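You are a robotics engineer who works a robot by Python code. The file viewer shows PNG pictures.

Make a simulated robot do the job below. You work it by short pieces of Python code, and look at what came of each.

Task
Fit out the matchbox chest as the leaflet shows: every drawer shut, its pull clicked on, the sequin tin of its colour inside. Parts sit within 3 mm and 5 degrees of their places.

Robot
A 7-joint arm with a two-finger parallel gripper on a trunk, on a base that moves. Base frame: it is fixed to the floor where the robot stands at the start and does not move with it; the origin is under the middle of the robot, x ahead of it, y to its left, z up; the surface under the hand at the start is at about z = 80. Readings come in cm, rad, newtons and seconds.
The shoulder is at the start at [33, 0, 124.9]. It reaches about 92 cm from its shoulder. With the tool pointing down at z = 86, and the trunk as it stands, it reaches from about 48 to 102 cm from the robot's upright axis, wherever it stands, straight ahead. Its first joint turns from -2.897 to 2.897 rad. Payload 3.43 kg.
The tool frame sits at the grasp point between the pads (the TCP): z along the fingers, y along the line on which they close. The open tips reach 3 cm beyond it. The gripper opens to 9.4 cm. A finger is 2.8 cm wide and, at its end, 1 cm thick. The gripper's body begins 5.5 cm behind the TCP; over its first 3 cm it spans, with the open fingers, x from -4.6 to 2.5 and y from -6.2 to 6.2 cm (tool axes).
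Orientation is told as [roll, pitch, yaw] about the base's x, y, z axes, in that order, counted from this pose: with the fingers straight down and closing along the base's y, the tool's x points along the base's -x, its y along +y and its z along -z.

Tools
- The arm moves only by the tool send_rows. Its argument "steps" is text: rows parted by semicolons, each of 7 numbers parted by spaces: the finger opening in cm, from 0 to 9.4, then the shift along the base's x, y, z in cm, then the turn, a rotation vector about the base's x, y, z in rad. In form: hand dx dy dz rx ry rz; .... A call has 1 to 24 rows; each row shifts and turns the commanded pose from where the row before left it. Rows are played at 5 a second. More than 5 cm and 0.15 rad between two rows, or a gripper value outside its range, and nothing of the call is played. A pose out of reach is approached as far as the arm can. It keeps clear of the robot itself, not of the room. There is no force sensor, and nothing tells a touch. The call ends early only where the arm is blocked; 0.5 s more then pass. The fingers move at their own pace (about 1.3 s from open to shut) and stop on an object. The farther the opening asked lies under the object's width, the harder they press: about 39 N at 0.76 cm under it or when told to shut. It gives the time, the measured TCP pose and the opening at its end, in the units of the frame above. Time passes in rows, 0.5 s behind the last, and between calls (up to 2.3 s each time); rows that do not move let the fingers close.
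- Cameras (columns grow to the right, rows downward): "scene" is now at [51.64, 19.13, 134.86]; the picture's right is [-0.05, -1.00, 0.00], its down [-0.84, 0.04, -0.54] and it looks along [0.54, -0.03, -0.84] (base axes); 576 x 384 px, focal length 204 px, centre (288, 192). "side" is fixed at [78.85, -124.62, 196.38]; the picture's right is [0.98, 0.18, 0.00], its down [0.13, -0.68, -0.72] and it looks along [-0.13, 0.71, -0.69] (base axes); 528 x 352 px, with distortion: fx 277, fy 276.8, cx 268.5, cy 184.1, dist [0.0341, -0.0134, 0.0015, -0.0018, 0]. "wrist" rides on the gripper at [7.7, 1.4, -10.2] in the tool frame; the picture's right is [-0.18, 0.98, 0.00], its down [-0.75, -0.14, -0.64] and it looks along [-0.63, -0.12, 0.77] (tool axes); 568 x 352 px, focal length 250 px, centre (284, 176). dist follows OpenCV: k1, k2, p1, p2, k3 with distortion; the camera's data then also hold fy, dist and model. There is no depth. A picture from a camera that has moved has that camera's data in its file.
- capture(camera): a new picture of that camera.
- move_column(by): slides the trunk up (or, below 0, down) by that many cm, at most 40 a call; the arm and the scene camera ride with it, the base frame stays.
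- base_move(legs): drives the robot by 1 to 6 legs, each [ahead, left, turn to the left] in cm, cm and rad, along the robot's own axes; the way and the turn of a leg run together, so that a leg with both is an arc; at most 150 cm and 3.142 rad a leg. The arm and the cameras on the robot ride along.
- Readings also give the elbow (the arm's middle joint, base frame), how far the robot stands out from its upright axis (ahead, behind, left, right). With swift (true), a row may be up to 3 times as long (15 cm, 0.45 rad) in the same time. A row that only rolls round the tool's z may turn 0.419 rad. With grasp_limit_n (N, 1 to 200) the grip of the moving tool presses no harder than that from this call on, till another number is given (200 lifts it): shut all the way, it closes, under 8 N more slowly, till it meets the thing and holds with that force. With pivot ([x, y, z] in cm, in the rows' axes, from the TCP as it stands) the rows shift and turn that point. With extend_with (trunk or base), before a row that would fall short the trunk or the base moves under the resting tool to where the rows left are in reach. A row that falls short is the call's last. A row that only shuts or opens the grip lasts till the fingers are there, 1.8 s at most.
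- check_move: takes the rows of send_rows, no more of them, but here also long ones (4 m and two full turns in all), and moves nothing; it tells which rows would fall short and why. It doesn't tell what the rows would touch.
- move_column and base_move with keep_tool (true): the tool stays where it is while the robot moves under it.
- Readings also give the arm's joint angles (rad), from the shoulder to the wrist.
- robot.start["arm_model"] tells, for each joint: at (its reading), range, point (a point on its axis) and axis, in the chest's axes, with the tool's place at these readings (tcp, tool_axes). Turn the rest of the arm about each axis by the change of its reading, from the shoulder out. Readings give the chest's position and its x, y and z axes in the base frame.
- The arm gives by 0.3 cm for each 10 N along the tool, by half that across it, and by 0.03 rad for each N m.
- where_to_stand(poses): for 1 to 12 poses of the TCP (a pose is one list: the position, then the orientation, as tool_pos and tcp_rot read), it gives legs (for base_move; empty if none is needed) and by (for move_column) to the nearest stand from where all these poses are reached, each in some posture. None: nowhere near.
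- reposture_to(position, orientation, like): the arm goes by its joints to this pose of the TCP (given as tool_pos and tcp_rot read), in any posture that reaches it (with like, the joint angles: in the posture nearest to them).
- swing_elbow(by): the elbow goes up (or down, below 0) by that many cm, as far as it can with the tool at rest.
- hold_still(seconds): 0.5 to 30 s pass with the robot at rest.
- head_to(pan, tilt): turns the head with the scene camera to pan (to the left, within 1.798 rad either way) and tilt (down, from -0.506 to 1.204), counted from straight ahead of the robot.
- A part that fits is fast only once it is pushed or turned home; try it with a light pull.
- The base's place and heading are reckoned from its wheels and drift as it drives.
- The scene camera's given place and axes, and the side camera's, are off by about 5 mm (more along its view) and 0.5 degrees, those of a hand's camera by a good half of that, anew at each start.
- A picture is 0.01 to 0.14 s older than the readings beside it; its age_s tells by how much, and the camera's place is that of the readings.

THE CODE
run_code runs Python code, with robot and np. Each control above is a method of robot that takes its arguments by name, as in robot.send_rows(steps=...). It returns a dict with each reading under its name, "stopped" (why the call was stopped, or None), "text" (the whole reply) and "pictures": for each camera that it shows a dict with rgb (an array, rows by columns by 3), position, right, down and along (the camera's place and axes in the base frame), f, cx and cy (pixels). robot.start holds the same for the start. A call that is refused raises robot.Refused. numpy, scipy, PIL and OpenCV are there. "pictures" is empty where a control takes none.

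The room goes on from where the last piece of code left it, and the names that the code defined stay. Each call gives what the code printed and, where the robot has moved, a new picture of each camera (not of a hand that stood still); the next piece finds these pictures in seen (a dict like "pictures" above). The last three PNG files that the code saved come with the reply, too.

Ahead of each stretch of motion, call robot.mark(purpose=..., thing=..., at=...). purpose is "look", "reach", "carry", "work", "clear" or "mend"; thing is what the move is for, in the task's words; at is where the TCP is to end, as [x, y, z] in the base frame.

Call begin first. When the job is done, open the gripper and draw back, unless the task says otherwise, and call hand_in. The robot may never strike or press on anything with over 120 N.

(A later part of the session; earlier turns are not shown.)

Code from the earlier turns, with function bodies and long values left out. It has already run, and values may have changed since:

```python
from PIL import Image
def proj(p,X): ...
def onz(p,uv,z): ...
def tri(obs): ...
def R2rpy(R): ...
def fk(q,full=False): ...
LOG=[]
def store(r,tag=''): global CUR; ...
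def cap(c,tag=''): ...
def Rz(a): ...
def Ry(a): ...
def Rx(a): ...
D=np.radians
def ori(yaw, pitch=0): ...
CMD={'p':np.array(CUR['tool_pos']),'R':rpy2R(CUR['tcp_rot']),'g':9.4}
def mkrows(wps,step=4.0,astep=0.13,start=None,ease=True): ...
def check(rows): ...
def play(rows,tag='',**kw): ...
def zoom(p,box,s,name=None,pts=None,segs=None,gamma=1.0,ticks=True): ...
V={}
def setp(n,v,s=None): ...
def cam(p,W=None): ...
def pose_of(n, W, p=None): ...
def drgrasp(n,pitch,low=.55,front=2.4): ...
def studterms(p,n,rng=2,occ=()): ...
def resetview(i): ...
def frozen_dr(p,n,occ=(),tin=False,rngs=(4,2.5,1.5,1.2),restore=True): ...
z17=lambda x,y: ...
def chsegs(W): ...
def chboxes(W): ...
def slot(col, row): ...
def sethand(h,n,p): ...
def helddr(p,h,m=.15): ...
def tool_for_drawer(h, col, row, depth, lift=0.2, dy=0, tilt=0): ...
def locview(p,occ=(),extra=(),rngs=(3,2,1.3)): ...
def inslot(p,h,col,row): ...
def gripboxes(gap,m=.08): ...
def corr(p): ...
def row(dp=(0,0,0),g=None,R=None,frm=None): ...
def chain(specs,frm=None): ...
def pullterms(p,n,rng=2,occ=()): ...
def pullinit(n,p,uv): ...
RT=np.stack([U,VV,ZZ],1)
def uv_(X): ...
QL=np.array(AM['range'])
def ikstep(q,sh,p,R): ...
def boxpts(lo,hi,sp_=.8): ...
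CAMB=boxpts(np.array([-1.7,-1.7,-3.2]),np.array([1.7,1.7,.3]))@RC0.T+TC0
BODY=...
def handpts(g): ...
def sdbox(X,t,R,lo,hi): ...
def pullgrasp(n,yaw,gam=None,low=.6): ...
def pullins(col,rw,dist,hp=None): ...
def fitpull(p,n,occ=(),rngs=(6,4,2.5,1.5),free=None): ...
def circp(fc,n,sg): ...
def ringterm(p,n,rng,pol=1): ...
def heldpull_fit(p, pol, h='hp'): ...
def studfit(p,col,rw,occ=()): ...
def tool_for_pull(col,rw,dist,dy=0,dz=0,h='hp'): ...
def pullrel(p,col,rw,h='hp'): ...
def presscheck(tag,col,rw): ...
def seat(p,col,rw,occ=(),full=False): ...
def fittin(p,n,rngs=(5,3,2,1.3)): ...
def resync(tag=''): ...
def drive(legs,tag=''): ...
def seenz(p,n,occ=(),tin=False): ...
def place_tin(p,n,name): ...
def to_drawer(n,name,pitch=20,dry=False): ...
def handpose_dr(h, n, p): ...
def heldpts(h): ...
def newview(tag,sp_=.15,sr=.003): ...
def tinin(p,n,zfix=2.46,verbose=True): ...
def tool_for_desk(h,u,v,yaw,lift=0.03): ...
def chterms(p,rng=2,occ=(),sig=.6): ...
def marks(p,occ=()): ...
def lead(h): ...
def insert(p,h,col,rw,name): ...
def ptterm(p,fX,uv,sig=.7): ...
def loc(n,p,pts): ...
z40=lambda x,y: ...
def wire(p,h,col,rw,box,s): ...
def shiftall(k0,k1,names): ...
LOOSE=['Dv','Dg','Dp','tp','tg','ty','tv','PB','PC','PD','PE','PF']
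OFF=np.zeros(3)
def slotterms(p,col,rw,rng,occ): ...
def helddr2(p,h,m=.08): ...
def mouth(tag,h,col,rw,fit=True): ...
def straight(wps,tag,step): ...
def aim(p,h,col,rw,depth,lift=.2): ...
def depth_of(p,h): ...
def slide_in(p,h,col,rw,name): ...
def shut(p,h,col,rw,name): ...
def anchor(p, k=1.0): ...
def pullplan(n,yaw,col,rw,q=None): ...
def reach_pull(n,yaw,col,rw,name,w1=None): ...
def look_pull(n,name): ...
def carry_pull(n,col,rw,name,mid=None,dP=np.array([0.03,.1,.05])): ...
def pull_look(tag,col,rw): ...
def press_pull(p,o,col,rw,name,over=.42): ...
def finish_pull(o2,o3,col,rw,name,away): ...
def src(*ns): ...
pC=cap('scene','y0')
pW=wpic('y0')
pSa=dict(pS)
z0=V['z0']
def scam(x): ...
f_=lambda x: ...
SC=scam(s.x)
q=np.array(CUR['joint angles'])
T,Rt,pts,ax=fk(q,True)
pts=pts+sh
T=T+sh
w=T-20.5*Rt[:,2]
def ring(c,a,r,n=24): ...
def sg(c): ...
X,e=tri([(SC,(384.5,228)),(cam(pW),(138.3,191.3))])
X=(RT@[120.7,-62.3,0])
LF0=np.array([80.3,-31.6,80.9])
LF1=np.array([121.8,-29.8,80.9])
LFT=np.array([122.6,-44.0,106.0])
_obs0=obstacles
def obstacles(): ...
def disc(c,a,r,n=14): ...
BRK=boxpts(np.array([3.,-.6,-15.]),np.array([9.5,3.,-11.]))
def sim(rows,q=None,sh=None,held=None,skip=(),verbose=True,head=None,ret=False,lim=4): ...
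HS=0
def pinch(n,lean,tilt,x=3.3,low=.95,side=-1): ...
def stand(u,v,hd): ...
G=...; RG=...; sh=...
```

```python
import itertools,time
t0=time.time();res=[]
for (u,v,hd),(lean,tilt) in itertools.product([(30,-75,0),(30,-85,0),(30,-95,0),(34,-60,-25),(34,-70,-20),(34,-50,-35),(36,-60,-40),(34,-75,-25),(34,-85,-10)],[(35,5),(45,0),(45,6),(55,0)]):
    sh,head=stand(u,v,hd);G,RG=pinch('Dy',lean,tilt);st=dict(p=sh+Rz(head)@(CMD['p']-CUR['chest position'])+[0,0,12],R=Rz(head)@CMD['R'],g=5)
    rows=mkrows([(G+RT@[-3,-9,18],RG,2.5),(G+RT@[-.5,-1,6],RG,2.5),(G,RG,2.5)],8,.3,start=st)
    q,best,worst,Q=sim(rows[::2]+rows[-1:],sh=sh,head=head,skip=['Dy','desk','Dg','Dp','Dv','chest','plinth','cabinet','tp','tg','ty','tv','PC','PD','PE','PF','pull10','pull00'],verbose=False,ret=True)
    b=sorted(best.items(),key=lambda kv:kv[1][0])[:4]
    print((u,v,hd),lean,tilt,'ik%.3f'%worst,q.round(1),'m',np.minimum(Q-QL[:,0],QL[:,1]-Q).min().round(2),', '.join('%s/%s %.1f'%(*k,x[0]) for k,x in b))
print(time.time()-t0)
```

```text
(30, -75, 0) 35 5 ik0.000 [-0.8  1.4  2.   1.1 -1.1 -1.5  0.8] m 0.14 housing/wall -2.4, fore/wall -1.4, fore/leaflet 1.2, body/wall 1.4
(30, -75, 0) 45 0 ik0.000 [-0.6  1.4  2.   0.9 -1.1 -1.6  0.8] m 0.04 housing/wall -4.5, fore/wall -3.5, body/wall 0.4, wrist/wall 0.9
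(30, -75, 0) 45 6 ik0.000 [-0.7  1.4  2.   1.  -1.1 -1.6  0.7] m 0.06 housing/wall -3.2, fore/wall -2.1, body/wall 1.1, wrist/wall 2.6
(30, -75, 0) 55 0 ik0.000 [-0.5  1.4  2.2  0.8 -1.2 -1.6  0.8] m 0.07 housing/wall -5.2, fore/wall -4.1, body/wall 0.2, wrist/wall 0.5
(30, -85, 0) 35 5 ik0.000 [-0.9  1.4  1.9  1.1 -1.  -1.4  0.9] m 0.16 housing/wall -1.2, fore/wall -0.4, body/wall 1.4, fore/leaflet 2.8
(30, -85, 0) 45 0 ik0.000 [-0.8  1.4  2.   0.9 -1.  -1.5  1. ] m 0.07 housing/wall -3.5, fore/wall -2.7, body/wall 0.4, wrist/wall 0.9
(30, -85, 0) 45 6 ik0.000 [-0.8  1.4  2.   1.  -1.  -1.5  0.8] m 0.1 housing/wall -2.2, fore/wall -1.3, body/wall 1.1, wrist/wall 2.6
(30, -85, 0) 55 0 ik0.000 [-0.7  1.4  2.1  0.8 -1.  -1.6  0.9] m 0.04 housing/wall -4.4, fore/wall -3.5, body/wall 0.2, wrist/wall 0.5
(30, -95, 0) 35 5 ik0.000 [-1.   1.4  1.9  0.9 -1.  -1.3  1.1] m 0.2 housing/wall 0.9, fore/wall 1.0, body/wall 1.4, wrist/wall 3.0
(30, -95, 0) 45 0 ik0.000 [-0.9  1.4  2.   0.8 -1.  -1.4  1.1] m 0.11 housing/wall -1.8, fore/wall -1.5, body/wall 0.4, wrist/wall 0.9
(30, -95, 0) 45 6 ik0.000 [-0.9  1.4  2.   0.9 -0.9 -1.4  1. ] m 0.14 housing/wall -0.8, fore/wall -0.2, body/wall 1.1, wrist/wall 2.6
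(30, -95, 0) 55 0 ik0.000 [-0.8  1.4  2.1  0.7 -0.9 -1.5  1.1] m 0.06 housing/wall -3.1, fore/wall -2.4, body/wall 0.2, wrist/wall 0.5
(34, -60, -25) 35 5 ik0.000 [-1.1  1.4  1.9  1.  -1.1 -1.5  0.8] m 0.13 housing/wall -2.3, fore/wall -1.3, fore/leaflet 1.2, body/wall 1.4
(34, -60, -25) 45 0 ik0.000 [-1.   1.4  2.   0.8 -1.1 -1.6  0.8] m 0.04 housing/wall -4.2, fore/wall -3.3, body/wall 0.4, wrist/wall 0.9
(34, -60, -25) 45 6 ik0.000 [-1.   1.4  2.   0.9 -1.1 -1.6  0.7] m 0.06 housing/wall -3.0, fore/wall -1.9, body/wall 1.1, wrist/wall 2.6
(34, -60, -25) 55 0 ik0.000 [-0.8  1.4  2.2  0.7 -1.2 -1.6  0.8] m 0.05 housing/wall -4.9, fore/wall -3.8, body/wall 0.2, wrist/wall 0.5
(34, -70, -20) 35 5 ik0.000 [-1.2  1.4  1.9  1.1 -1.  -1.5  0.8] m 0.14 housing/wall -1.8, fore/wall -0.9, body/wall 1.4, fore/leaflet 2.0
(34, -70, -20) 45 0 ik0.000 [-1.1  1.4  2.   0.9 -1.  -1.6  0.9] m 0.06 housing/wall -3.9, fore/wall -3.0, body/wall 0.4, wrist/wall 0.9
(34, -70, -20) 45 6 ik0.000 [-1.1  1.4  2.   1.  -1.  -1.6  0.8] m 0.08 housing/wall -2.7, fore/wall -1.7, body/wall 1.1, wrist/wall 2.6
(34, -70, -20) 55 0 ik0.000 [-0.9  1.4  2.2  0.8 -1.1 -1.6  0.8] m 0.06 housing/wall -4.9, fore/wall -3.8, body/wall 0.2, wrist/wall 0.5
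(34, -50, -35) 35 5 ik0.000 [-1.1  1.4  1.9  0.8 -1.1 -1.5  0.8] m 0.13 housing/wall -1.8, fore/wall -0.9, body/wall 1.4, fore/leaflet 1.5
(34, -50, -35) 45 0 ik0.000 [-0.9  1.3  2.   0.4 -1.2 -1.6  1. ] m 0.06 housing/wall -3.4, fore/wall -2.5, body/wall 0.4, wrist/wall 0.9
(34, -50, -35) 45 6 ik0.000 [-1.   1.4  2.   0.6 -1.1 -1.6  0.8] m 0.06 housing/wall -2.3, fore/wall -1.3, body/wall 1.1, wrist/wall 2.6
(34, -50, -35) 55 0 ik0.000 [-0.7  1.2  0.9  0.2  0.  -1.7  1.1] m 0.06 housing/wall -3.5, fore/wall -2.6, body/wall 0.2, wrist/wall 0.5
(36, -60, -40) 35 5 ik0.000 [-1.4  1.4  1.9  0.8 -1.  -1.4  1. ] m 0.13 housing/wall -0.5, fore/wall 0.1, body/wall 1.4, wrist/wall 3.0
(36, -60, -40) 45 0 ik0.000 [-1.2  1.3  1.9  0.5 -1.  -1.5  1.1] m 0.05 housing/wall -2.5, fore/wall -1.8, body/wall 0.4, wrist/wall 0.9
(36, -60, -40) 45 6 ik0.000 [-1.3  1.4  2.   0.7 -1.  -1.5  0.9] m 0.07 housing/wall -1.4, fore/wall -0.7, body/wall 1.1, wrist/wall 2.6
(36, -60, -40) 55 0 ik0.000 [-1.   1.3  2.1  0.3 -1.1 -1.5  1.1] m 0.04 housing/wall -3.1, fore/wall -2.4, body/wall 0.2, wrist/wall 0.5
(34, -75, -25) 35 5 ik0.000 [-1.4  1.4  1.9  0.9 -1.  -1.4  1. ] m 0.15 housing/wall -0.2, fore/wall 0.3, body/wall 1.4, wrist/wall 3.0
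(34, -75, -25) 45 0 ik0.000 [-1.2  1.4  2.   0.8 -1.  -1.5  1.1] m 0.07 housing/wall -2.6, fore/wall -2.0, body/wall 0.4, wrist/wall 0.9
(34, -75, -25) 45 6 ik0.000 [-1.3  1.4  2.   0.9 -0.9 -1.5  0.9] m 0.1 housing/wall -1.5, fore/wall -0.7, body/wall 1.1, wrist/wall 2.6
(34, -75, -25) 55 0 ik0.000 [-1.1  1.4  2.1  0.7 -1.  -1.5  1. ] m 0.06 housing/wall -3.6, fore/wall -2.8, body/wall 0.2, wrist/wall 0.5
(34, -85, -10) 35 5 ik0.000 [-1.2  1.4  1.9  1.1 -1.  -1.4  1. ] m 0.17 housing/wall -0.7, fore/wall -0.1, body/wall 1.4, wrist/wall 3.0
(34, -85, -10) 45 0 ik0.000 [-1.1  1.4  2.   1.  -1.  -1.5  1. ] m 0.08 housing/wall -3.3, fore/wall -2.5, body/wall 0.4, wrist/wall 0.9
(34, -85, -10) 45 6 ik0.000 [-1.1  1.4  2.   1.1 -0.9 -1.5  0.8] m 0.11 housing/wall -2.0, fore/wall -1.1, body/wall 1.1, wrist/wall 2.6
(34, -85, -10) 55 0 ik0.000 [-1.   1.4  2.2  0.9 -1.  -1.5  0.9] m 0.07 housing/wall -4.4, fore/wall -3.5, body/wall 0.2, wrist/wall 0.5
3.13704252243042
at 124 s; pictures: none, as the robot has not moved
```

```python
def pinch(n,lean,tilt,yaw=0,x=3.3,low=.95,side=-1):
    t,Rd=pose_of(n,V);a=D(lean);R=Rd@Rz(D(yaw))@Rx(D(tilt))@ori(0,-lean)
    tip=t+Rd@[x,side*(V['dr.W']-V['dr.t'])/2,low+1.4*abs(np.sin(a))]
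    return tip-3*R[:,2],R
SK=['Dy','desk','Dg','Dp','Dv','chest','plinth','cabinet','tp','tg','ty','tv','PC','PD','PE','PF','pull10','pull00','foot','upstand']
t0=time.time();res=[]
for (u,v,hd),lean,tilt,yaw in itertools.product([(34,-50,-10),(32,-60,-10),(32,-75,0),(34,-60,-25),(34,-50,-35),(34,-40,-35),(36,-60,-40),(34,-75,-25)],[25,35,45],[0,6,12],[0,-10,-18]):
    sh,head=stand(u,v,hd);G,RG=pinch('Dy',lean,tilt,yaw,x=3.6);st=dict(p=sh+Rz(head)@(CMD['p']-CUR['chest position'])+[0,0,12],R=Rz(head)@CMD['R'],g=5)
    rows=mkrows([(G+RT@[-3,-9,18],RG,2.5),(G+RT@[-.5,-1,6],RG,2.5),(G,RG,2.5)],8,.3,start=st)
    q,best,worst,Q=sim(rows[::3]+rows[-1:],sh=sh,head=head,skip=SK,verbose=False,ret=True)
    b=sorted(best.items(),key=lambda kv:kv[1][0])[:4]
    res.append((b[0][1][0],(u,v,hd),lean,tilt,yaw,'ik%.3f'%worst,q.round(1),'m',np.minimum(Q-QL[:,0],QL[:,1]-Q).min().round(2),', '.join('%s/%s %.1f'%(*k,x[0]) for k,x in b)))
res.sort(key=lambda r:-r[0])
for r in res[:45]:print(*r[1:])
print(time.time()-t0)
```

```text
(34, -75, -25) 45 12 -18 ik0.000 [-1.4  1.4  2.   1.3 -0.7 -1.3  0.9] m 0.16 housing/wall 4.1, body/wall 4.5, cam/leaflet 4.8, fore/wall 5.1
(36, -60, -40) 45 12 -18 ik0.000 [-1.5  1.4  2.   1.1 -0.8 -1.4  0.8] m 0.14 cam/leaflet 3.8, housing/wall 3.9, fore/leaflet 4.4, body/wall 4.5
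(34, -75, -25) 35 6 -18 ik0.000 [-1.5  1.4  1.9  1.2 -0.9 -1.3  1.2] m 0.19 fore/leaflet 3.2, housing/wall 3.3, body/wall 3.6, cam/leaflet 3.6
(34, -60, -25) 45 12 -18 ik0.000 [-1.2  1.5  2.1  1.3 -0.9 -1.5  0.6] m 0.13 housing/wall 2.9, fore/leaflet 3.0, fore/wall 4.1, body/wall 4.5
(34, -50, -35) 45 12 -18 ik0.000 [-1.2  1.4  2.   1.1 -0.9 -1.5  0.7] m 0.14 fore/leaflet 2.9, housing/wall 3.1, cam/leaflet 3.8, fore/wall 4.3
(34, -75, -25) 35 12 -10 ik0.000 [-1.5  1.4  1.9  1.2 -0.9 -1.3  1. ] m 0.19 cam/leaflet 2.8, housing/wall 3.3, body/wall 3.5, fore/leaflet 3.5
(32, -75, 0) 45 12 -18 ik0.000 [-0.8  1.5  2.1  1.5 -0.8 -1.5  0.6] m 0.13 housing/wall 2.6, fore/leaflet 3.0, fore/wall 3.8, body/wall 4.5
(34, -75, -25) 45 6 -18 ik0.000 [-1.4  1.4  2.   1.2 -0.8 -1.3  1. ] m 0.14 housing/wall 2.6, fore/wall 3.6, body/wall 3.8, fingers/wall 5.2
(34, -75, -25) 35 12 -18 ik0.000 [-1.5  1.4  1.9  1.3 -0.8 -1.2  1. ] m 0.21 cam/leaflet 2.5, fore/leaflet 3.0, body/wall 4.5, housing/leaflet 4.8
(36, -60, -40) 35 6 -18 ik0.000 [-1.5  1.4  1.9  1.1 -0.9 -1.3  1.1] m 0.17 fore/leaflet 2.4, housing/wall 2.8, cam/leaflet 3.3, body/wall 3.6
(36, -60, -40) 45 6 -18 ik0.000 [-1.4  1.4  2.   1.  -0.9 -1.4  1. ] m 0.12 housing/wall 2.4, fore/wall 3.4, body/wall 3.8, fore/leaflet 4.8
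(32, -60, -10) 45 12 -18 ik0.000 [-0.8  1.5  2.1  1.3 -0.9 -1.6  0.5] m 0.11 fore/leaflet 2.1, housing/wall 2.4, fore/wall 3.6, cam/leaflet 3.9
(34, -75, -25) 45 12 -10 ik0.000 [-1.4  1.4  2.   1.2 -0.8 -1.4  0.8] m 0.14 housing/wall 2.1, fore/wall 3.1, body/wall 3.2, fingers/wall 5.0
(34, -40, -35) 45 12 -18 ik0.000 [-0.9  1.4  2.   1.  -1.  -1.5  0.7] m 0.13 fore/leaflet 2.0, housing/wall 3.0, fore/wall 4.1, upper/leaflet 4.3
(36, -60, -40) 45 12 -10 ik0.000 [-1.4  1.4  2.   1.  -0.9 -1.4  0.8] m 0.12 housing/wall 1.9, fore/wall 2.9, body/wall 3.2, cam/leaflet 4.4
(34, -75, -25) 35 6 -10 ik0.000 [-1.4  1.4  1.9  1.1 -0.9 -1.3  1.1] m 0.17 housing/wall 1.7, fore/wall 2.5, body/wall 2.9, fore/leaflet 3.6
(34, -50, -35) 45 6 -18 ik0.000 [-1.1  1.4  2.   1.  -1.  -1.5  0.8] m 0.12 housing/wall 1.7, fore/wall 2.8, fore/leaflet 3.1, body/wall 3.8
(34, -75, -25) 35 0 -18 ik0.000 [-1.4  1.4  1.9  1.1 -0.9 -1.3  1.3] m 0.16 housing/wall 1.7, fore/wall 2.4, body/wall 2.7, fore/leaflet 3.5
(36, -60, -40) 35 12 -10 ik0.000 [-1.5  1.4  1.9  1.1 -0.9 -1.3  0.9] m 0.17 cam/leaflet 1.6, fore/leaflet 2.7, housing/wall 2.9, body/wall 3.5
(34, -40, -35) 45 6 -18 ik0.000 [-0.9  1.4  2.   0.8 -1.  -1.5  0.8] m 0.11 housing/wall 1.5, fore/leaflet 2.2, fore/wall 2.6, upper/leaflet 3.7
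(36, -60, -40) 35 12 -18 ik0.000 [-1.6  1.4  1.9  1.2 -0.9 -1.3  1. ] m 0.19 cam/leaflet 1.5, fore/leaflet 2.1, housing/wall 4.4, body/wall 4.5
(34, -60, -25) 35 12 -10 ik0.000 [-1.2  1.4  2.   1.3 -0.9 -1.4  0.7] m 0.19 fore/leaflet 1.4, housing/wall 1.5, fore/wall 2.6, cam/leaflet 2.8
(34, -50, -35) 35 12 -10 ik0.000 [-1.2  1.4  1.9  1.1 -1.  -1.4  0.7] m 0.18 fore/leaflet 1.3, cam/leaflet 1.6, housing/wall 1.7, fore/wall 2.8
(34, -60, -25) 45 6 -18 ik0.000 [-1.1  1.4  2.1  1.2 -0.9 -1.5  0.8] m 0.11 housing/wall 1.3, fore/wall 2.5, fore/leaflet 3.1, body/wall 3.8
(36, -60, -40) 35 6 -10 ik0.000 [-1.5  1.4  1.9  1.  -1.  -1.4  1. ] m 0.16 housing/wall 1.3, fore/wall 2.1, fore/leaflet 2.9, body/wall 2.9
(34, -75, -25) 35 12 0 ik0.000 [-1.4  1.4  1.9  1.1 -0.9 -1.4  0.9] m 0.17 housing/wall 1.3, body/wall 2.0, fore/wall 2.0, cam/leaflet 3.3
(36, -60, -40) 35 0 -18 ik0.000 [-1.5  1.4  1.9  0.9 -1.  -1.4  1.2] m 0.15 housing/wall 1.2, fore/wall 2.0, body/wall 2.7, fore/leaflet 2.8
(32, -75, 0) 35 12 -10 ik0.000 [-0.9  1.5  2.   1.4 -0.9 -1.4  0.6] m 0.17 housing/wall 1.2, fore/leaflet 1.3, cam/leaflet 1.6, fore/wall 2.3
(34, -50, -35) 45 12 -10 ik0.000 [-1.1  1.4  2.   1.  -1.  -1.5  0.7] m 0.12 housing/wall 1.2, fore/wall 2.3, body/wall 3.2, fore/leaflet 3.3
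(34, -75, -25) 45 0 -18 ik0.000 [-1.4  1.4  2.   1.1 -0.9 -1.4  1.1] m 0.12 housing/wall 1.2, fore/wall 2.1, body/wall 3.0, cam/wall 4.4
(32, -75, 0) 35 12 -18 ik0.000 [-0.9  1.5  2.   1.5 -0.9 -1.4  0.7] m 0.19 fore/leaflet 1.2, cam/leaflet 2.6, housing/wall 2.9, fore/wall 4.0
(34, -60, -25) 35 6 -18 ik0.000 [-1.2  1.4  2.   1.3 -1.  -1.4  0.9] m 0.18 fore/leaflet 1.1, housing/wall 1.4, fore/wall 2.6, body/wall 3.6
(34, -50, -35) 35 6 -18 ik0.000 [-1.2  1.4  1.9  1.1 -1.  -1.4  0.9] m 0.18 fore/leaflet 1.1, housing/wall 1.6, fore/wall 2.7, cam/leaflet 3.3
(32, -75, 0) 35 6 -18 ik0.000 [-0.9  1.5  2.   1.4 -0.9 -1.4  0.8] m 0.17 housing/wall 1.1, fore/leaflet 1.1, fore/wall 2.2, body/wall 3.6
(34, -60, -25) 35 12 -18 ik0.000 [-1.3  1.4  2.   1.4 -0.9 -1.4  0.8] m 0.2 fore/leaflet 1.1, cam/leaflet 2.3, housing/wall 3.2, fore/wall 4.3
(34, -50, -10) 45 12 -18 ik0.000 [-0.5  1.4  2.1  1.3 -1.  -1.6  0.4] m 0.08 fore/leaflet 1.1, housing/wall 2.2, fore/wall 3.3, cam/leaflet 3.9
(34, -40, -35) 45 12 -10 ik0.000 [-0.9  1.4  2.   0.8 -1.1 -1.6  0.7] m 0.1 housing/wall 1.0, fore/wall 2.2, fore/leaflet 2.4, body/wall 3.2
(36, -60, -40) 45 0 -18 ik0.000 [-1.4  1.4  2.   0.9 -0.9 -1.4  1.1] m 0.1 housing/wall 1.0, fore/wall 2.0, body/wall 3.0, cam/wall 4.4
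(32, -75, 0) 45 6 -18 ik0.000 [-0.8  1.5  2.1  1.4 -0.9 -1.5  0.7] m 0.11 housing/wall 1.0, fore/wall 2.2, fore/leaflet 2.9, body/wall 3.8
(34, -50, -35) 35 12 -18 ik0.000 [-1.3  1.4  2.   1.2 -0.9 -1.4  0.8] m 0.2 fore/leaflet 1.0, cam/leaflet 1.5, housing/wall 3.3, fore/wall 4.4
(36, -60, -40) 35 12 0 ik0.000 [-1.5  1.4  1.9  0.9 -1.  -1.4  0.8] m 0.16 housing/wall 0.9, fore/wall 1.7, cam/leaflet 2.0, body/wall 2.0
(32, -60, -10) 45 6 -18 ik0.000 [-0.7  1.5  2.1  1.3 -1.  -1.6  0.6] m 0.09 housing/wall 0.8, fore/wall 2.0, fore/leaflet 2.0, body/wall 3.8
(34, -60, -25) 45 12 -10 ik0.000 [-1.1  1.4  2.1  1.2 -0.9 -1.5  0.6] m 0.11 housing/wall 0.8, fore/wall 2.0, body/wall 3.2, fore/leaflet 3.3
(34, -75, -25) 25 12 0 ik0.000 [-1.5  1.4  1.8  1.1 -1.  -1.3  1. ] m 0.22 cam/leaflet 0.7, fore/leaflet 0.8, body/wall 2.4, housing/leaflet 3.3
(34, -40, -35) 35 12 -10 ik0.000 [-1.   1.4  1.9  0.9 -1.1 -1.5  0.7] m 0.17 fore/leaflet 0.7, housing/wall 1.4, fore/wall 2.5, cam/leaflet 2.6
13.707677602767944
at 124 s; pictures: none, as the robot has not moved
```

```python
print([(p['id'],p['cam'],p.get('tag')) for p in LOG if p['cam']=='scene'])
def grid(p,name,s=2):
    S=[]
    for x in range(0,101,20):
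        a=proj(p,np.array([[x,y,0] for y in range(-140,1,20)]));S+=[(a[i],a[i+1]) for i in range(len(a)-1)]
    for y in range(-140,1,20):
        a=proj(p,np.array([[x,y,0] for x in range(0,101,20)]));S+=[(a[i],a[i+1]) for i in range(len(a)-1)]
    return zoom(p,(0,0,p['rgb'].shape[1],p['rgb'].shape[0]),s,name,segs=S)
p0=robot.start['pictures']['scene'];p0={k:(np.array(v) if isinstance(v,list) else v) for k,v in p0.items()}
grid(p0,'a.png');grid(SC,'b.png',2.2)
```

```text
[(0, 'scene', 'start'), (3, 'scene', 'standA'), (6, 'scene', 'btin1'), (28, 'scene', ''), (41, 'scene', 'jam'), (60, 'scene', ''), (62, 'scene', 'y0')]
at 124 s; pictures: a.png, b.png
```

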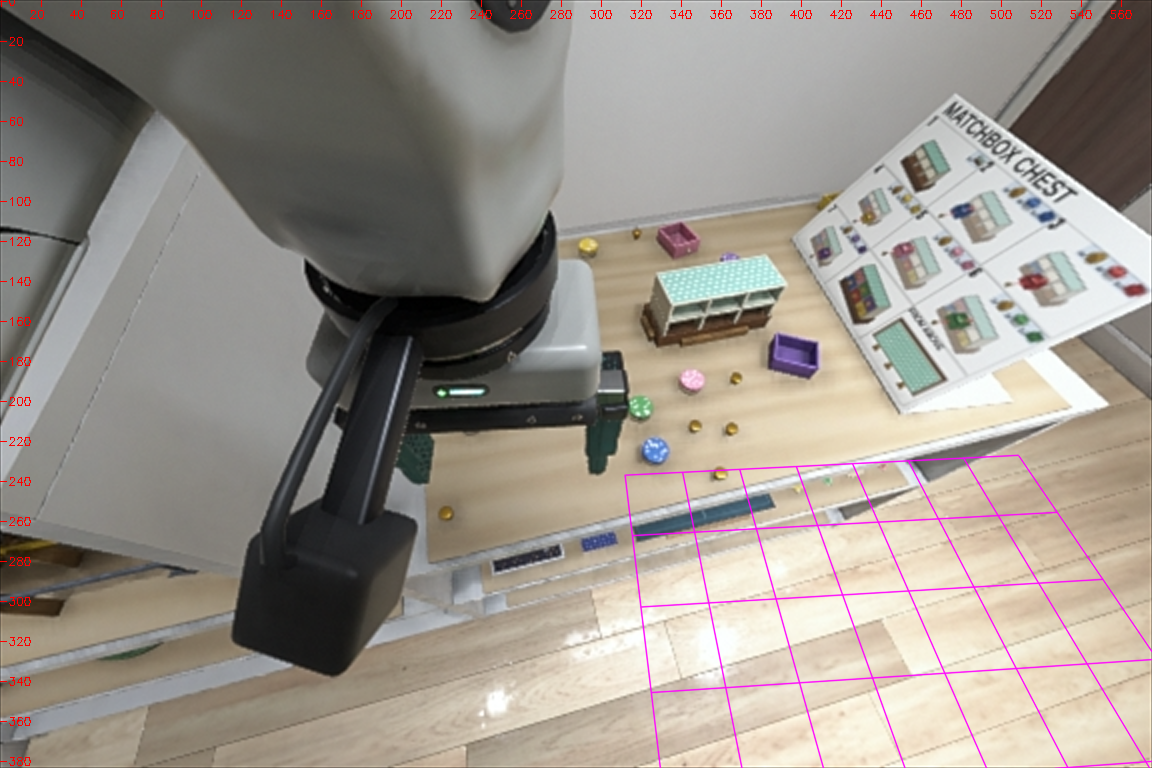

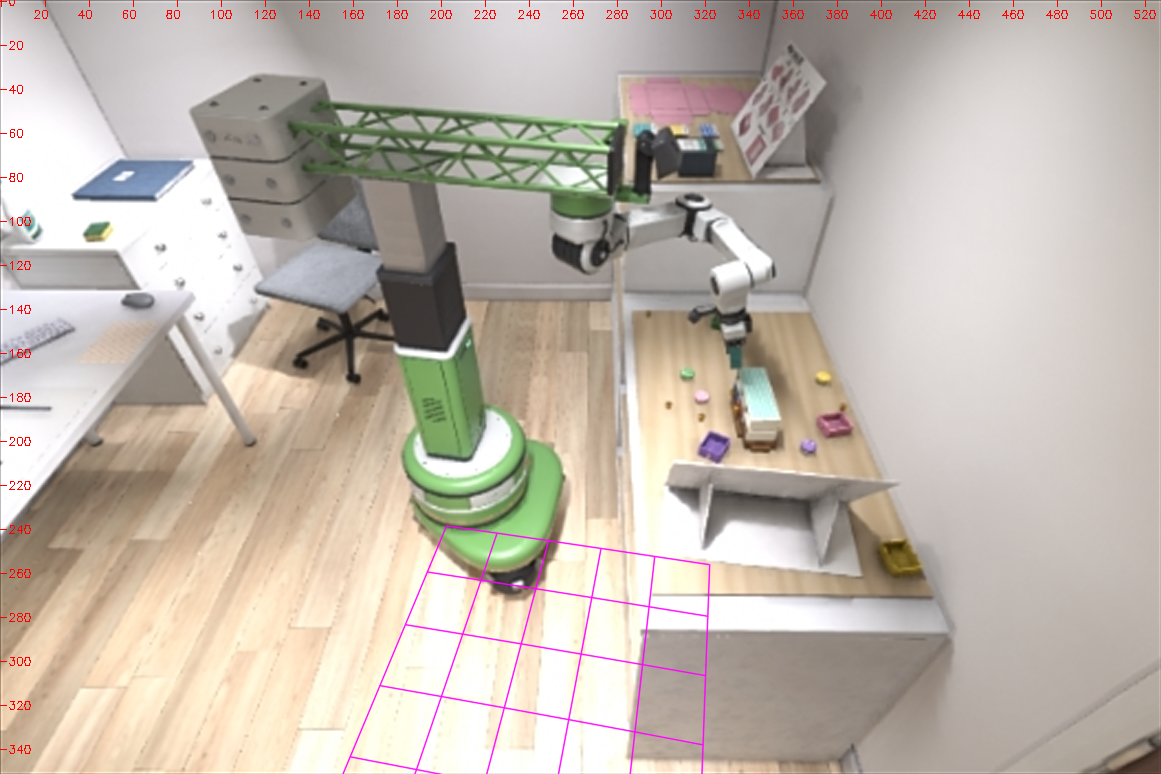

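```python
for a in(-.3,-.8,-1.6):print(a,robot.check_move(steps='5 0 0 0 0 0 %f'%a)['text'])
G,RG=pinch('Dy',45,12,-18,x=3.6);print(G,R2rpy(RG))
for dp in([0,0,14],[8,0,14],[12,-4,14],[16,0,14]):
    rows=mkrows([(CMD['p']+dp,RG,2.5)]);print(dp,check(rows));sim(rows)
print(robot.where_to_stand(poses=[list(G)+list(R2rpy(RG))])['text'])
print([(p['id'],p['tag'],np.round(R2rpy(p['cmd'][1]),1).tolist()) for p in LOG if 'cmd' in p and abs(R2rpy(p['cmd'][1])[2])>.5])
```

```text
-0.3 every row is in reach
-0.8 every row is in reach
-1.6 every row is in reach
[127.626 -47.07   84.92 ] [ 0.292  0.764 -1.371]
[0, 0, 14] every row is in reach
ik err 0.0000 q end [-0.54  2.02  1.75  1.98 -1.59 -1.98  0.17] min margin [1.91 0.15 0.82 0.44 1.27 0.03 1.73] elbow [ 85.  14. 140.]
    | rows 16
[8, 0, 14] every row is in reach
ik err 0.0000 q end [-0.49  1.96  1.77  1.71 -1.45 -1.99  0.4 ] min margin [1.91 0.2  0.8  0.45 1.35 0.02 1.74] elbow [ 86.  13. 138.]
    | rows 16
[12, -4, 14] every row is in reach
ik err 0.0000 q end [-0.35  1.94  1.81  1.5  -1.42 -1.99  0.48] min margin [1.92 0.23 0.76 0.46 1.36 0.02 1.74] elbow [ 88.   8. 137.]
    | rows 16
[16, 0, 14] every row is in reach
ik err 0.0000 q end [-0.4   1.91  1.8   1.41 -1.33 -1.95  0.62] min margin [1.91 0.25 0.77 0.46 1.39 0.05 1.75] elbow [ 88.  10. 136.]
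    | rows 16
legs: [[22.5, -45.0, 0.0]]
by: 0.0
[(15, 'bdr1', [0.0, -0.3, 1.5]), (16, 'bdr2', [0.0, -0.3, 1.5]), (30, 'rtin1', [0.0, 0.0, 0.6]), (31, 'standB', [-0.0, -0.0, 0.5]), (32, 'rtin4', [0.0, 0.0, 0.6]), (33, 'reddr1', [-0.0, -0.3, -1.0]), (34, 'standA2', [0.0, -0.4, -0.8]), (37, 'rmend2', [0.0, 0.0, -1.7]), (52, 'redpull1', [0.0, 0.8, 0.9]), (53, 'redpull2', [0.0, 0.8, 0.9])]
at 124 s; pictures: scene, wrist, side
```

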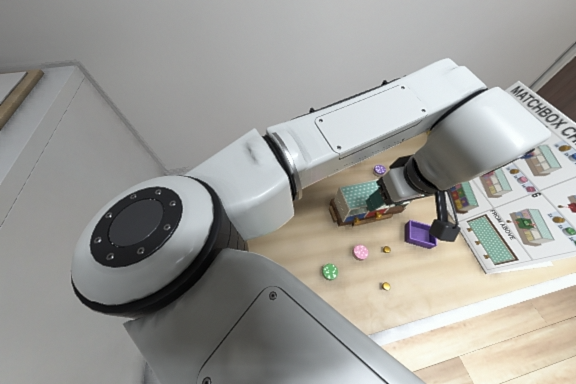

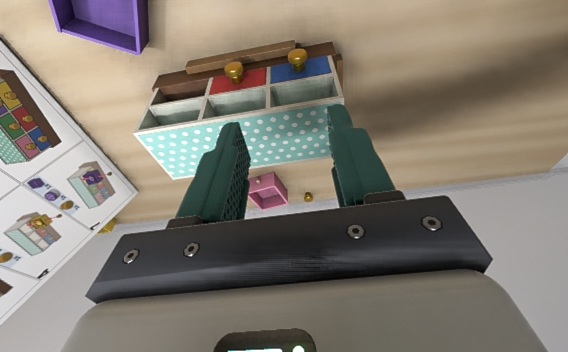

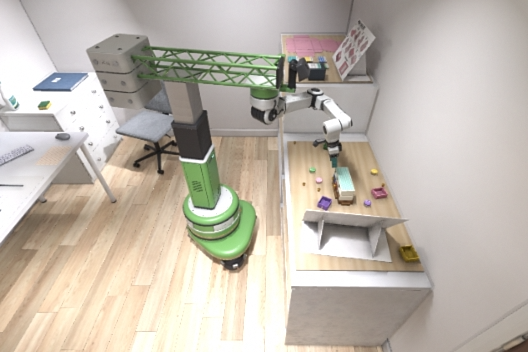

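```python
_obs1=obstacles;HOLLOW={'Dy'}
def obstacles():
    O=_obs1()
    for n in HOLLOW:
        if n in O:
            O.pop(n);t,R=pose_of(n,V);w=2.89;L=6.755
            for k,(lo,hi) in dict(near=([0,-w,0],[L,-w+.3,2.97]),far=([0,w-.3,0],[L,w,2.97]),front=([0,-w,0],[.3,w,3.18]),back=([L-.3,-w,0],[L,w,2.97]),floor=([0,-w,0],[L,w,.4])).items():O[n+k]=(t,R,lo,hi)
    return O
def handpts(g):
    h=g/2;F=[]
    for s in(1,-1):
        for x,y0,y1,z0,z1 in[(1.4,0,1.,.4,3),(1.6,-.0,1.55,-5.5,.5),(2.4,0,1.6,-8,-5)]:
            ys=sorted([s*(h+y0),s*(h+y1)]);F.append(boxpts(np.array([-x,ys[0],z0]),np.array([x,ys[1],z1]),.35 if z1>-1 else .8))
    return np.vstack(F)
SK=['desk','Dg','Dp','Dv','chest','plinth','cabinet','tp','tg','ty','tv','PC','PD','PE','PF','pull10','pull00']
PT_=np.array([100,-5,113.]);RT_=ori(-35,8)
r0=mkrows([(PT_,RT_,3.6)]);q0=sim(r0);print(check(r0))
for (u,v) in[(30,-84),(31,-92),(33,-92),(31,-100)]:
  sh,head=stand(u,v,0);d=sh-CUR['chest position']
  for lean,tilt,yaw in[(40,8,-15),(40,10,-18),(45,8,-20),(35,8,-15),(40,0,-20)]:
    G,RG=pinch('Dy',lean,tilt,yaw,x=2.3,low=1.05);st=dict(p=PT_+d,R=RT_,g=3.6)
    rows=mkrows([(G+RT@[-3,-7,11],RG,3.6),(G+RT@[-.5,-1,5],RG,3.6),(G,RG,3.6)],4,start=st)
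    print((u,v),lean,tilt,yaw,end=' ');sim(rows,q0,sh=sh,head=0,skip=SK,lim=5)
```

```text
ik err 0.0000 q end [-0.84  1.61  1.37  1.79 -1.61 -1.63 -0.35] min margin [1.89 0.55 1.02 0.44 1.25 0.38 1.75] elbow [ 82.  25. 127.]
    | rows 8
every row is in reach
(30, -84) 40 8 -15 ik err 0.0000 q end [-0.98  1.46  2.03  1.28 -0.88 -1.34  0.89] min margin [1.86 0.5  0.53 0.78 1.26 0.28 2.11] elbow [100. -49. 119.]
   fingers/Dyback 0.7@13, fingers/Dynear 0.7@13, fingers/Dyfloor 0.9@13, fingers/Dyfront 1.4@13, housing/wall 2.1@13, fingers/Dyfar 2.5@13, cam/leaflet 2.5@11, fingers/foot 2.6@13, fore/leaflet 3.1@13, fore/wall 3.2@13 | rows 14
(30, -84) 40 10 -18 ik err 0.0000 q end [-1.01  1.47  2.04  1.35 -0.84 -1.31  0.87] min margin [1.82 0.49 0.53 0.78 1.26 0.29 2.13] elbow [ 99. -48. 120.]
   fingers/Dynear 0.5@13, fingers/Dyback 0.7@13, fingers/Dyfloor 1.0@13, fingers/Dyfront 1.4@13, cam/leaflet 1.9@11, fingers/foot 2.5@13, fingers/Dyfar 2.5@13, fore/leaflet 3.0@13, housing/wall 3.4@13, fore/wall 4.5@13 | rows 14
(30, -84) 45 8 -20 ik err 0.0000 q end [-0.96  1.48  2.09  1.34 -0.81 -1.35  0.85] min margin [1.88 0.47 0.47 0.78 1.26 0.26 2.15] elbow [101. -49. 120.]
   fingers/Dyback 0.4@14, fingers/Dynear 0.4@14, fingers/Dyfloor 0.9@14, fingers/Dyfront 1.4@14, fingers/foot 2.4@14, fingers/Dyfar 2.6@14, housing/wall 3.1@14, cam/leaflet 3.4@12, fore/leaflet 4.0@14, fore/wall 4.2@14 | rows 15
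(30, -84) 35 8 -15 ik err 0.0000 q end [-1.03  1.45  1.98  1.29 -0.92 -1.3   0.97] min margin [1.8  0.52 0.59 0.78 1.26 0.3  2.03] elbow [ 99. -48. 119.]
   fingers/Dynear 0.8@13, fingers/Dyback 0.8@13, fingers/Dyfloor 0.9@13, fingers/Dyfront 1.3@13, fore/leaflet 1.9@13, cam/leaflet 2.1@11, fingers/Dyfar 2.5@13, housing/wall 2.6@13, fingers/foot 2.6@13, fore/wall 3.5@13 | rows 14
(30, -84) 40 0 -20 ik err 0.0000 q end [-0.95  1.46  2.03  1.23 -0.93 -1.37  1.08] min margin [1.88 0.5  0.54 0.79 1.25 0.25 1.92] elbow [101. -50. 119.]
   fingers/Dyback 0.2@14, fingers/Dynear 0.5@14, fingers/Dyfloor 0.6@14, housing/wall 1.2@14, fingers/Dyfront 1.2@14, fore/wall 2.2@14, fingers/Dyfar 2.3@14, fingers/foot 2.5@14, body/wall 3.2@14, fore/leaflet 3.2@14 | rows 15
(31, -92) 40 8 -15 ik err 0.0000 q end [-1.11  1.45  2.01  1.24 -0.84 -1.25  1.03] min margin [1.7  0.5  0.56 0.78 1.26 0.28 1.97] elbow [ 99. -54. 119.]
   fingers/Dyback 0.7@14, fingers/Dynear 0.7@14, fingers/Dyfloor 0.9@14, fingers/Dyfront 1.4@14, fingers/Dyfar 2.5@14, cam/leaflet 2.5@12, fingers/foot 2.6@14, housing/wall 3.2@14, body/wall 4.0@14, fore/wall 4.0@14 | rows 15
(31, -92) 40 10 -18 ik err 0.0000 q end [-1.15  1.46  2.01  1.29 -0.8  -1.21  1.02] min margin [1.67 0.49 0.56 0.78 1.26 0.29 1.98] elbow [ 97. -53. 119.]
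   fingers/Dynear 0.5@14, fingers/Dyback 0.7@14, fingers/Dyfloor 1.0@14, fingers/Dyfront 1.4@14, cam/leaflet 1.9@12, fingers/foot 2.5@14, fingers/Dyfar 2.5@14, fore/leaflet 4.2@14, housing/wall 4.4@14, body/wall 4.5@14 | rows 15
(31, -92) 45 8 -20 ik err 0.0000 q end [-1.1   1.47  2.07  1.3  -0.76 -1.25  0.98] min margin [1.72 0.48 0.5  0.78 1.26 0.27 2.02] elbow [ 99. -54. 119.]
   fingers/Dyback 0.4@14, fingers/Dynear 0.4@14, fingers/Dyfloor 0.9@14, fingers/Dyfront 1.4@14, fingers/foot 2.4@14, fingers/Dyfar 2.6@14, cam/leaflet 3.4@12, housing/wall 3.9@14, body/wall 4.4@14, fingers/upstand 4.6@14 | rows 15
(31, -92) 35 8 -15 ik err 0.0000 q end [-1.16  1.43  1.95  1.22 -0.89 -1.22  1.13] min margin [1.66 0.52 0.62 0.78 1.26 0.3  1.87] elbow [ 97. -53. 118.]
   fingers/Dynear 0.8@14, fingers/Dyback 0.8@14, fingers/Dyfloor 0.9@14, fingers/Dyfront 1.3@14, cam/leaflet 2.1@12, fingers/Dyfar 2.5@14, fingers/foot 2.6@14, fore/leaflet 2.8@14, housing/wall 3.7@14, body/wall 3.9@14 | rows 15
(31, -92) 40 0 -20 ik err 0.0000 q end [-1.08  1.45  2.    1.18 -0.89 -1.28  1.22] min margin [1.73 0.5  0.56 0.79 1.25 0.26 1.78] elbow [ 99. -55. 119.]
   fingers/Dyback 0.2@14, fingers/Dynear 0.5@14, fingers/Dyfloor 0.6@14, fingers/Dyfront 1.2@14, housing/wall 2.2@14, fingers/Dyfar 2.3@14, fingers/foot 2.5@14, fore/wall 3.0@14, body/wall 3.2@14, cam/wall 4.3@14 | rows 15
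(33, -92) 40 8 -15 ik err 0.0000 q end [-1.16  1.46  2.02  1.33 -0.82 -1.27  0.99] min margin [1.66 0.49 0.54 0.77 1.26 0.28 2.01] elbow [ 99. -53. 119.]
   fingers/Dyback 0.7@14, fingers/Dynear 0.7@14, fingers/Dyfloor 0.9@14, fingers/Dyfront 1.4@14, fingers/Dyfar 2.5@14, cam/leaflet 2.5@12, fingers/foot 2.6@14, housing/wall 2.9@14, fore/wall 3.8@14, body/wall 4.0@14 | rows 15
(33, -92) 40 10 -18 ik err 0.0000 q end [-1.19  1.47  2.03  1.38 -0.78 -1.23  0.98] min margin [1.63 0.49 0.54 0.76 1.26 0.29 2.02] elbow [ 98. -52. 119.]
   fingers/Dynear 0.5@14, fingers/Dyback 0.7@14, fingers/Dyfloor 1.0@14, fingers/Dyfront 1.4@14, cam/leaflet 1.9@12, fingers/foot 2.5@14, fingers/Dyfar 2.5@14, fore/leaflet 3.9@14, housing/wall 4.1@14, body/wall 4.5@14 | rows 15
(33, -92) 45 8 -20 ik err 0.0000 q end [-1.14  1.48  2.08  1.38 -0.74 -1.27  0.94] min margin [1.68 0.47 0.48 0.77 1.26 0.27 2.06] elbow [100. -53. 120.]
   fingers/Dyback 0.4@14, fingers/Dynear 0.4@14, fingers/Dyfloor 0.9@14, fingers/Dyfront 1.4@14, fingers/foot 2.4@14, fingers/Dyfar 2.6@14, cam/leaflet 3.4@12, housing/wall 3.6@14, body/wall 4.4@14, fingers/upstand 4.6@14 | rows 15
(33, -92) 35 8 -15 ik err 0.0000 q end [-1.21  1.44  1.97  1.31 -0.88 -1.23  1.09] min margin [1.61 0.52 0.6  0.77 1.26 0.29 1.91] elbow [ 98. -52. 119.]
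   fingers/Dynear 0.8@14, fingers/Dyback 0.8@14, fingers/Dyfloor 0.9@14, fingers/Dyfront 1.3@14, cam/leaflet 2.1@12, fingers/Dyfar 2.5@14, fingers/foot 2.6@14, fore/leaflet 2.6@14, housing/wall 3.4@14, body/wall 3.9@14 | rows 15
(33, -92) 40 0 -20 ik err 0.0000 q end [-1.13  1.46  2.02  1.27 -0.87 -1.3   1.18] min margin [1.69 0.5  0.55 0.78 1.25 0.26 1.82] elbow [100. -53. 119.]
   fingers/Dyback 0.2@14, fingers/Dynear 0.5@14, fingers/Dyfloor 0.6@14, fingers/Dyfront 1.2@14, housing/wall 1.9@14, fingers/Dyfar 2.3@14, fingers/foot 2.5@14, fore/wall 2.7@14, body/wall 3.2@14, fore/leaflet 4.1@14 | rows 15
(31, -100) 40 8 -15 ik err 0.0000 q end [-1.19  1.41  1.95  1.08 -0.83 -1.13  1.23] min margin [1.59 0.5  0.61 0.78 1.25 0.28 1.77] elbow [ 97. -61. 118.]
   fingers/Dyback 0.7@16, fingers/Dynear 0.7@16, fingers/Dyfloor 0.9@16, fingers/Dyfront 1.4@16, fingers/Dyfar 2.5@16, cam/leaflet 2.5@14, fingers/foot 2.6@16, body/wall 4.0@16, fingers/upstand 4.6@16, housing/wall 4.8@16 | rows 17
(31, -100) 40 10 -18 ik err 0.0000 q end [-1.23  1.42  1.95  1.13 -0.8  -1.09  1.22] min margin [1.55 0.5  0.61 0.77 1.25 0.29 1.78] elbow [ 96. -60. 118.]
   fingers/Dynear 0.5@16, fingers/Dyback 0.7@16, fingers/Dyfloor 1.0@16, fingers/Dyfront 1.4@16, cam/leaflet 1.9@14, fingers/foot 2.5@16, fingers/Dyfar 2.5@16, housing/leaflet 4.4@16, body/wall 4.5@16, fingers/upstand 4.6@16 | rows 17
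(31, -100) 45 8 -20 ik err 0.0000 q end [-1.19  1.43  2.01  1.15 -0.73 -1.12  1.16] min margin [1.6  0.48 0.55 0.78 1.25 0.27 1.84] elbow [ 97. -61. 118.]
   fingers/Dyback 0.4@16, fingers/Dynear 0.4@16, fingers/Dyfloor 0.9@16, fingers/Dyfront 1.4@16, fingers/foot 2.4@16, fingers/Dyfar 2.6@16, cam/leaflet 3.4@14, body/wall 4.4@16, fingers/upstand 4.6@16, fingers/wall 4.9@16 | rows 17
(31, -100) 35 8 -15 ik err 0.0000 q end [-1.22  1.4   1.89  1.05 -0.9  -1.11  1.35] min margin [1.55 0.52 0.67 0.77 1.25 0.29 1.66] elbow [ 96. -60. 117.]
   fingers/Dynear 0.8@16, fingers/Dyback 0.8@16, fingers/Dyfloor 0.9@16, fingers/Dyfront 1.3@16, cam/leaflet 2.1@14, fingers/Dyfar 2.5@16, housing/leaflet 2.5@16, fingers/foot 2.6@16, fore/leaflet 3.2@16, body/wall 3.9@16 | rows 17
(31, -100) 40 0 -20 ik err 0.0000 q end [-1.15  1.41  1.95  1.02 -0.87 -1.16  1.42] min margin [1.62 0.5  0.61 0.78 1.25 0.26 1.58] elbow [ 99. -61. 118.]
   fingers/Dyback 0.2@16, fingers/Dynear 0.5@16, fingers/Dyfloor 0.6@16, fingers/Dyfront 1.2@16, fingers/Dyfar 2.3@16, fingers/foot 2.5@16, body/wall 3.2@16, housing/wall 3.9@16, fore/wall 4.2@16, cam/wall 4.3@16 | rows 17
at 124 s; pictures: scene, wrist, side
```

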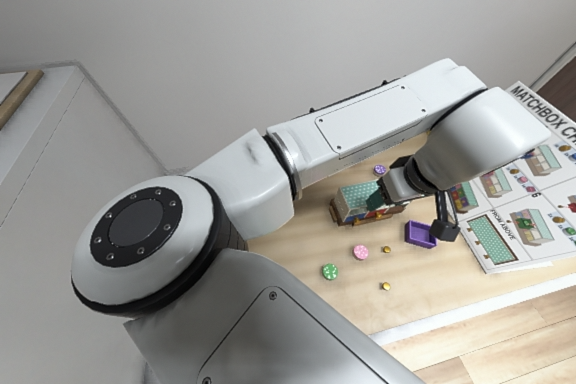

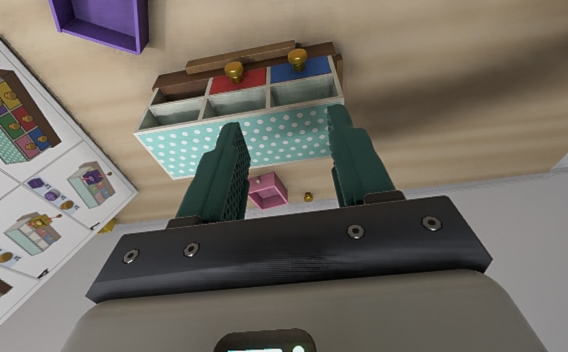

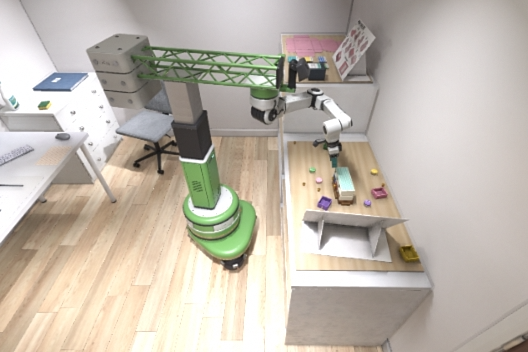

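```python
G,RG=pinch('Dy',40,0,-14,x=2.2,low=1.1)
robot.mark(purpose='reach',thing='yellow drawer',at=list(G))
STA=list(CUR['robot x, y, heading']);print(STA)
play(r0,'yup')
assert CUR['tool_pos'][2]>112.5 and CUR['elbow'][2]>118
p=drive([[27.4,-93.0,0]],'standY')
print(CUR['text'])
```

```text
[21.14, 0.09, -0.009]
t 126.7 pos [99.99, -5.1, 112.9] rot [-0.006, -0.139, -0.616] gap 4.07 stopped None 
 q [-0.805, 1.492, 1.257, 1.792, -1.517, -1.763, -0.347] elbow [82.2, 24.08, 123.05] base [21.14, 0.09, -0.009] chest [54.04, -0.21, 124.85]
 err [-0.01 -0.1  -0.1 ] [-0.004  0.004 -0.006] rows 8
t 132.9 pos [128.01, -97.04, 112.93] rot [-0.005, -0.137, -0.613] gap 3.63 stopped None 
 q [-0.792, 1.449, 1.218, 1.794, -1.478, -1.81, -0.353] elbow [110.7, -68.37, 121.78] base [48.92, -91.78, -0.007] chest [82.24, -91.83, 124.97]
resync [128.042 -96.896 112.85 ] [-0.004 -0.137 -0.612] pic 70
time: 132.9
tool_pos: [128.01, -97.04, 112.93]
tcp_rot: [-0.005, -0.137, -0.613]
finger_gap: 3.63
joint angles: [-0.792, 1.449, 1.218, 1.794, -1.478, -1.81, -0.353]
elbow: [110.7, -68.37, 121.78]
trunk travel left (down, up): [-44.5, 16.5]
robot x, y, heading: [48.92, -91.78, -0.007]
stands out: [87.4, 45.0, 32.3, 32.3]
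chest position: [82.24, -91.83, 124.97]
chest axes: [[1.0, -0.0064, -0.0002], [0.0064, 1.0, 0.0], [0.0002, 0.0, 1.0]]
head pan, tilt: [-0.052, 1.002]
at 133 s; pictures: scene, wrist, side
```

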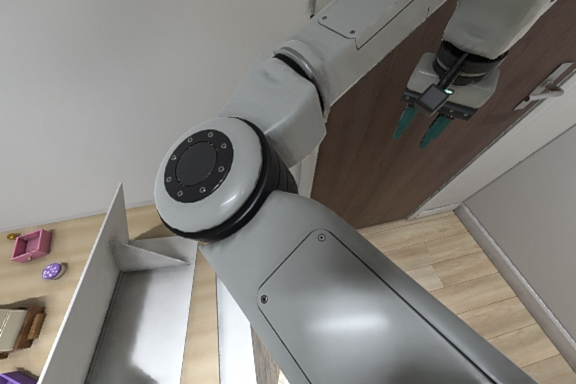

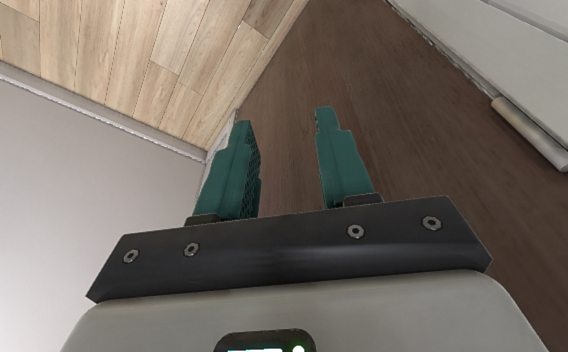

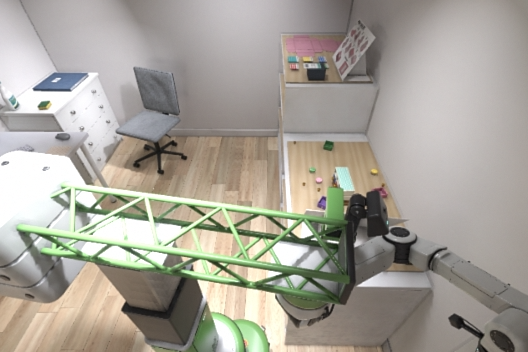

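```python
pB=cap('scene','standY')
pts=np.array([LFT,LF1,[V['tv.x'],V['tv.y'],z0+2],[V['PF.x'],V['PF.y'],z0+1.2],[114.6,-47.5,81.1],[122.8,-48.7,81.1],RT@[64.5,-80.3,80],RT@[126,-80.3,80]])
print(proj(pB,pts).round(1))
zoom(pB,(0,160,330,384),4,'a.png',pts=proj(pB,pts))
pts2=np.array([LFT,LF0,[V['tv.x'],V['tv.y'],z0+2],[V['tp.x'],V['tp.y'],z0+2],[V['tg.x'],V['tg.y'],z0+2]])
zoom(pC,(300,60,576,300),4,'b.png',pts=proj(pC,pts2))
```

```text
[[113.8 184.9]
 [125.7 242.1]
 [ 41.6 272.9]
 [  4.1 237.7]
 [185.6 265.3]
 [196.3 234.4]
 [267.2 493.7]
 [233.8 189.6]]
at 133 s; pictures: a.png, b.png
```

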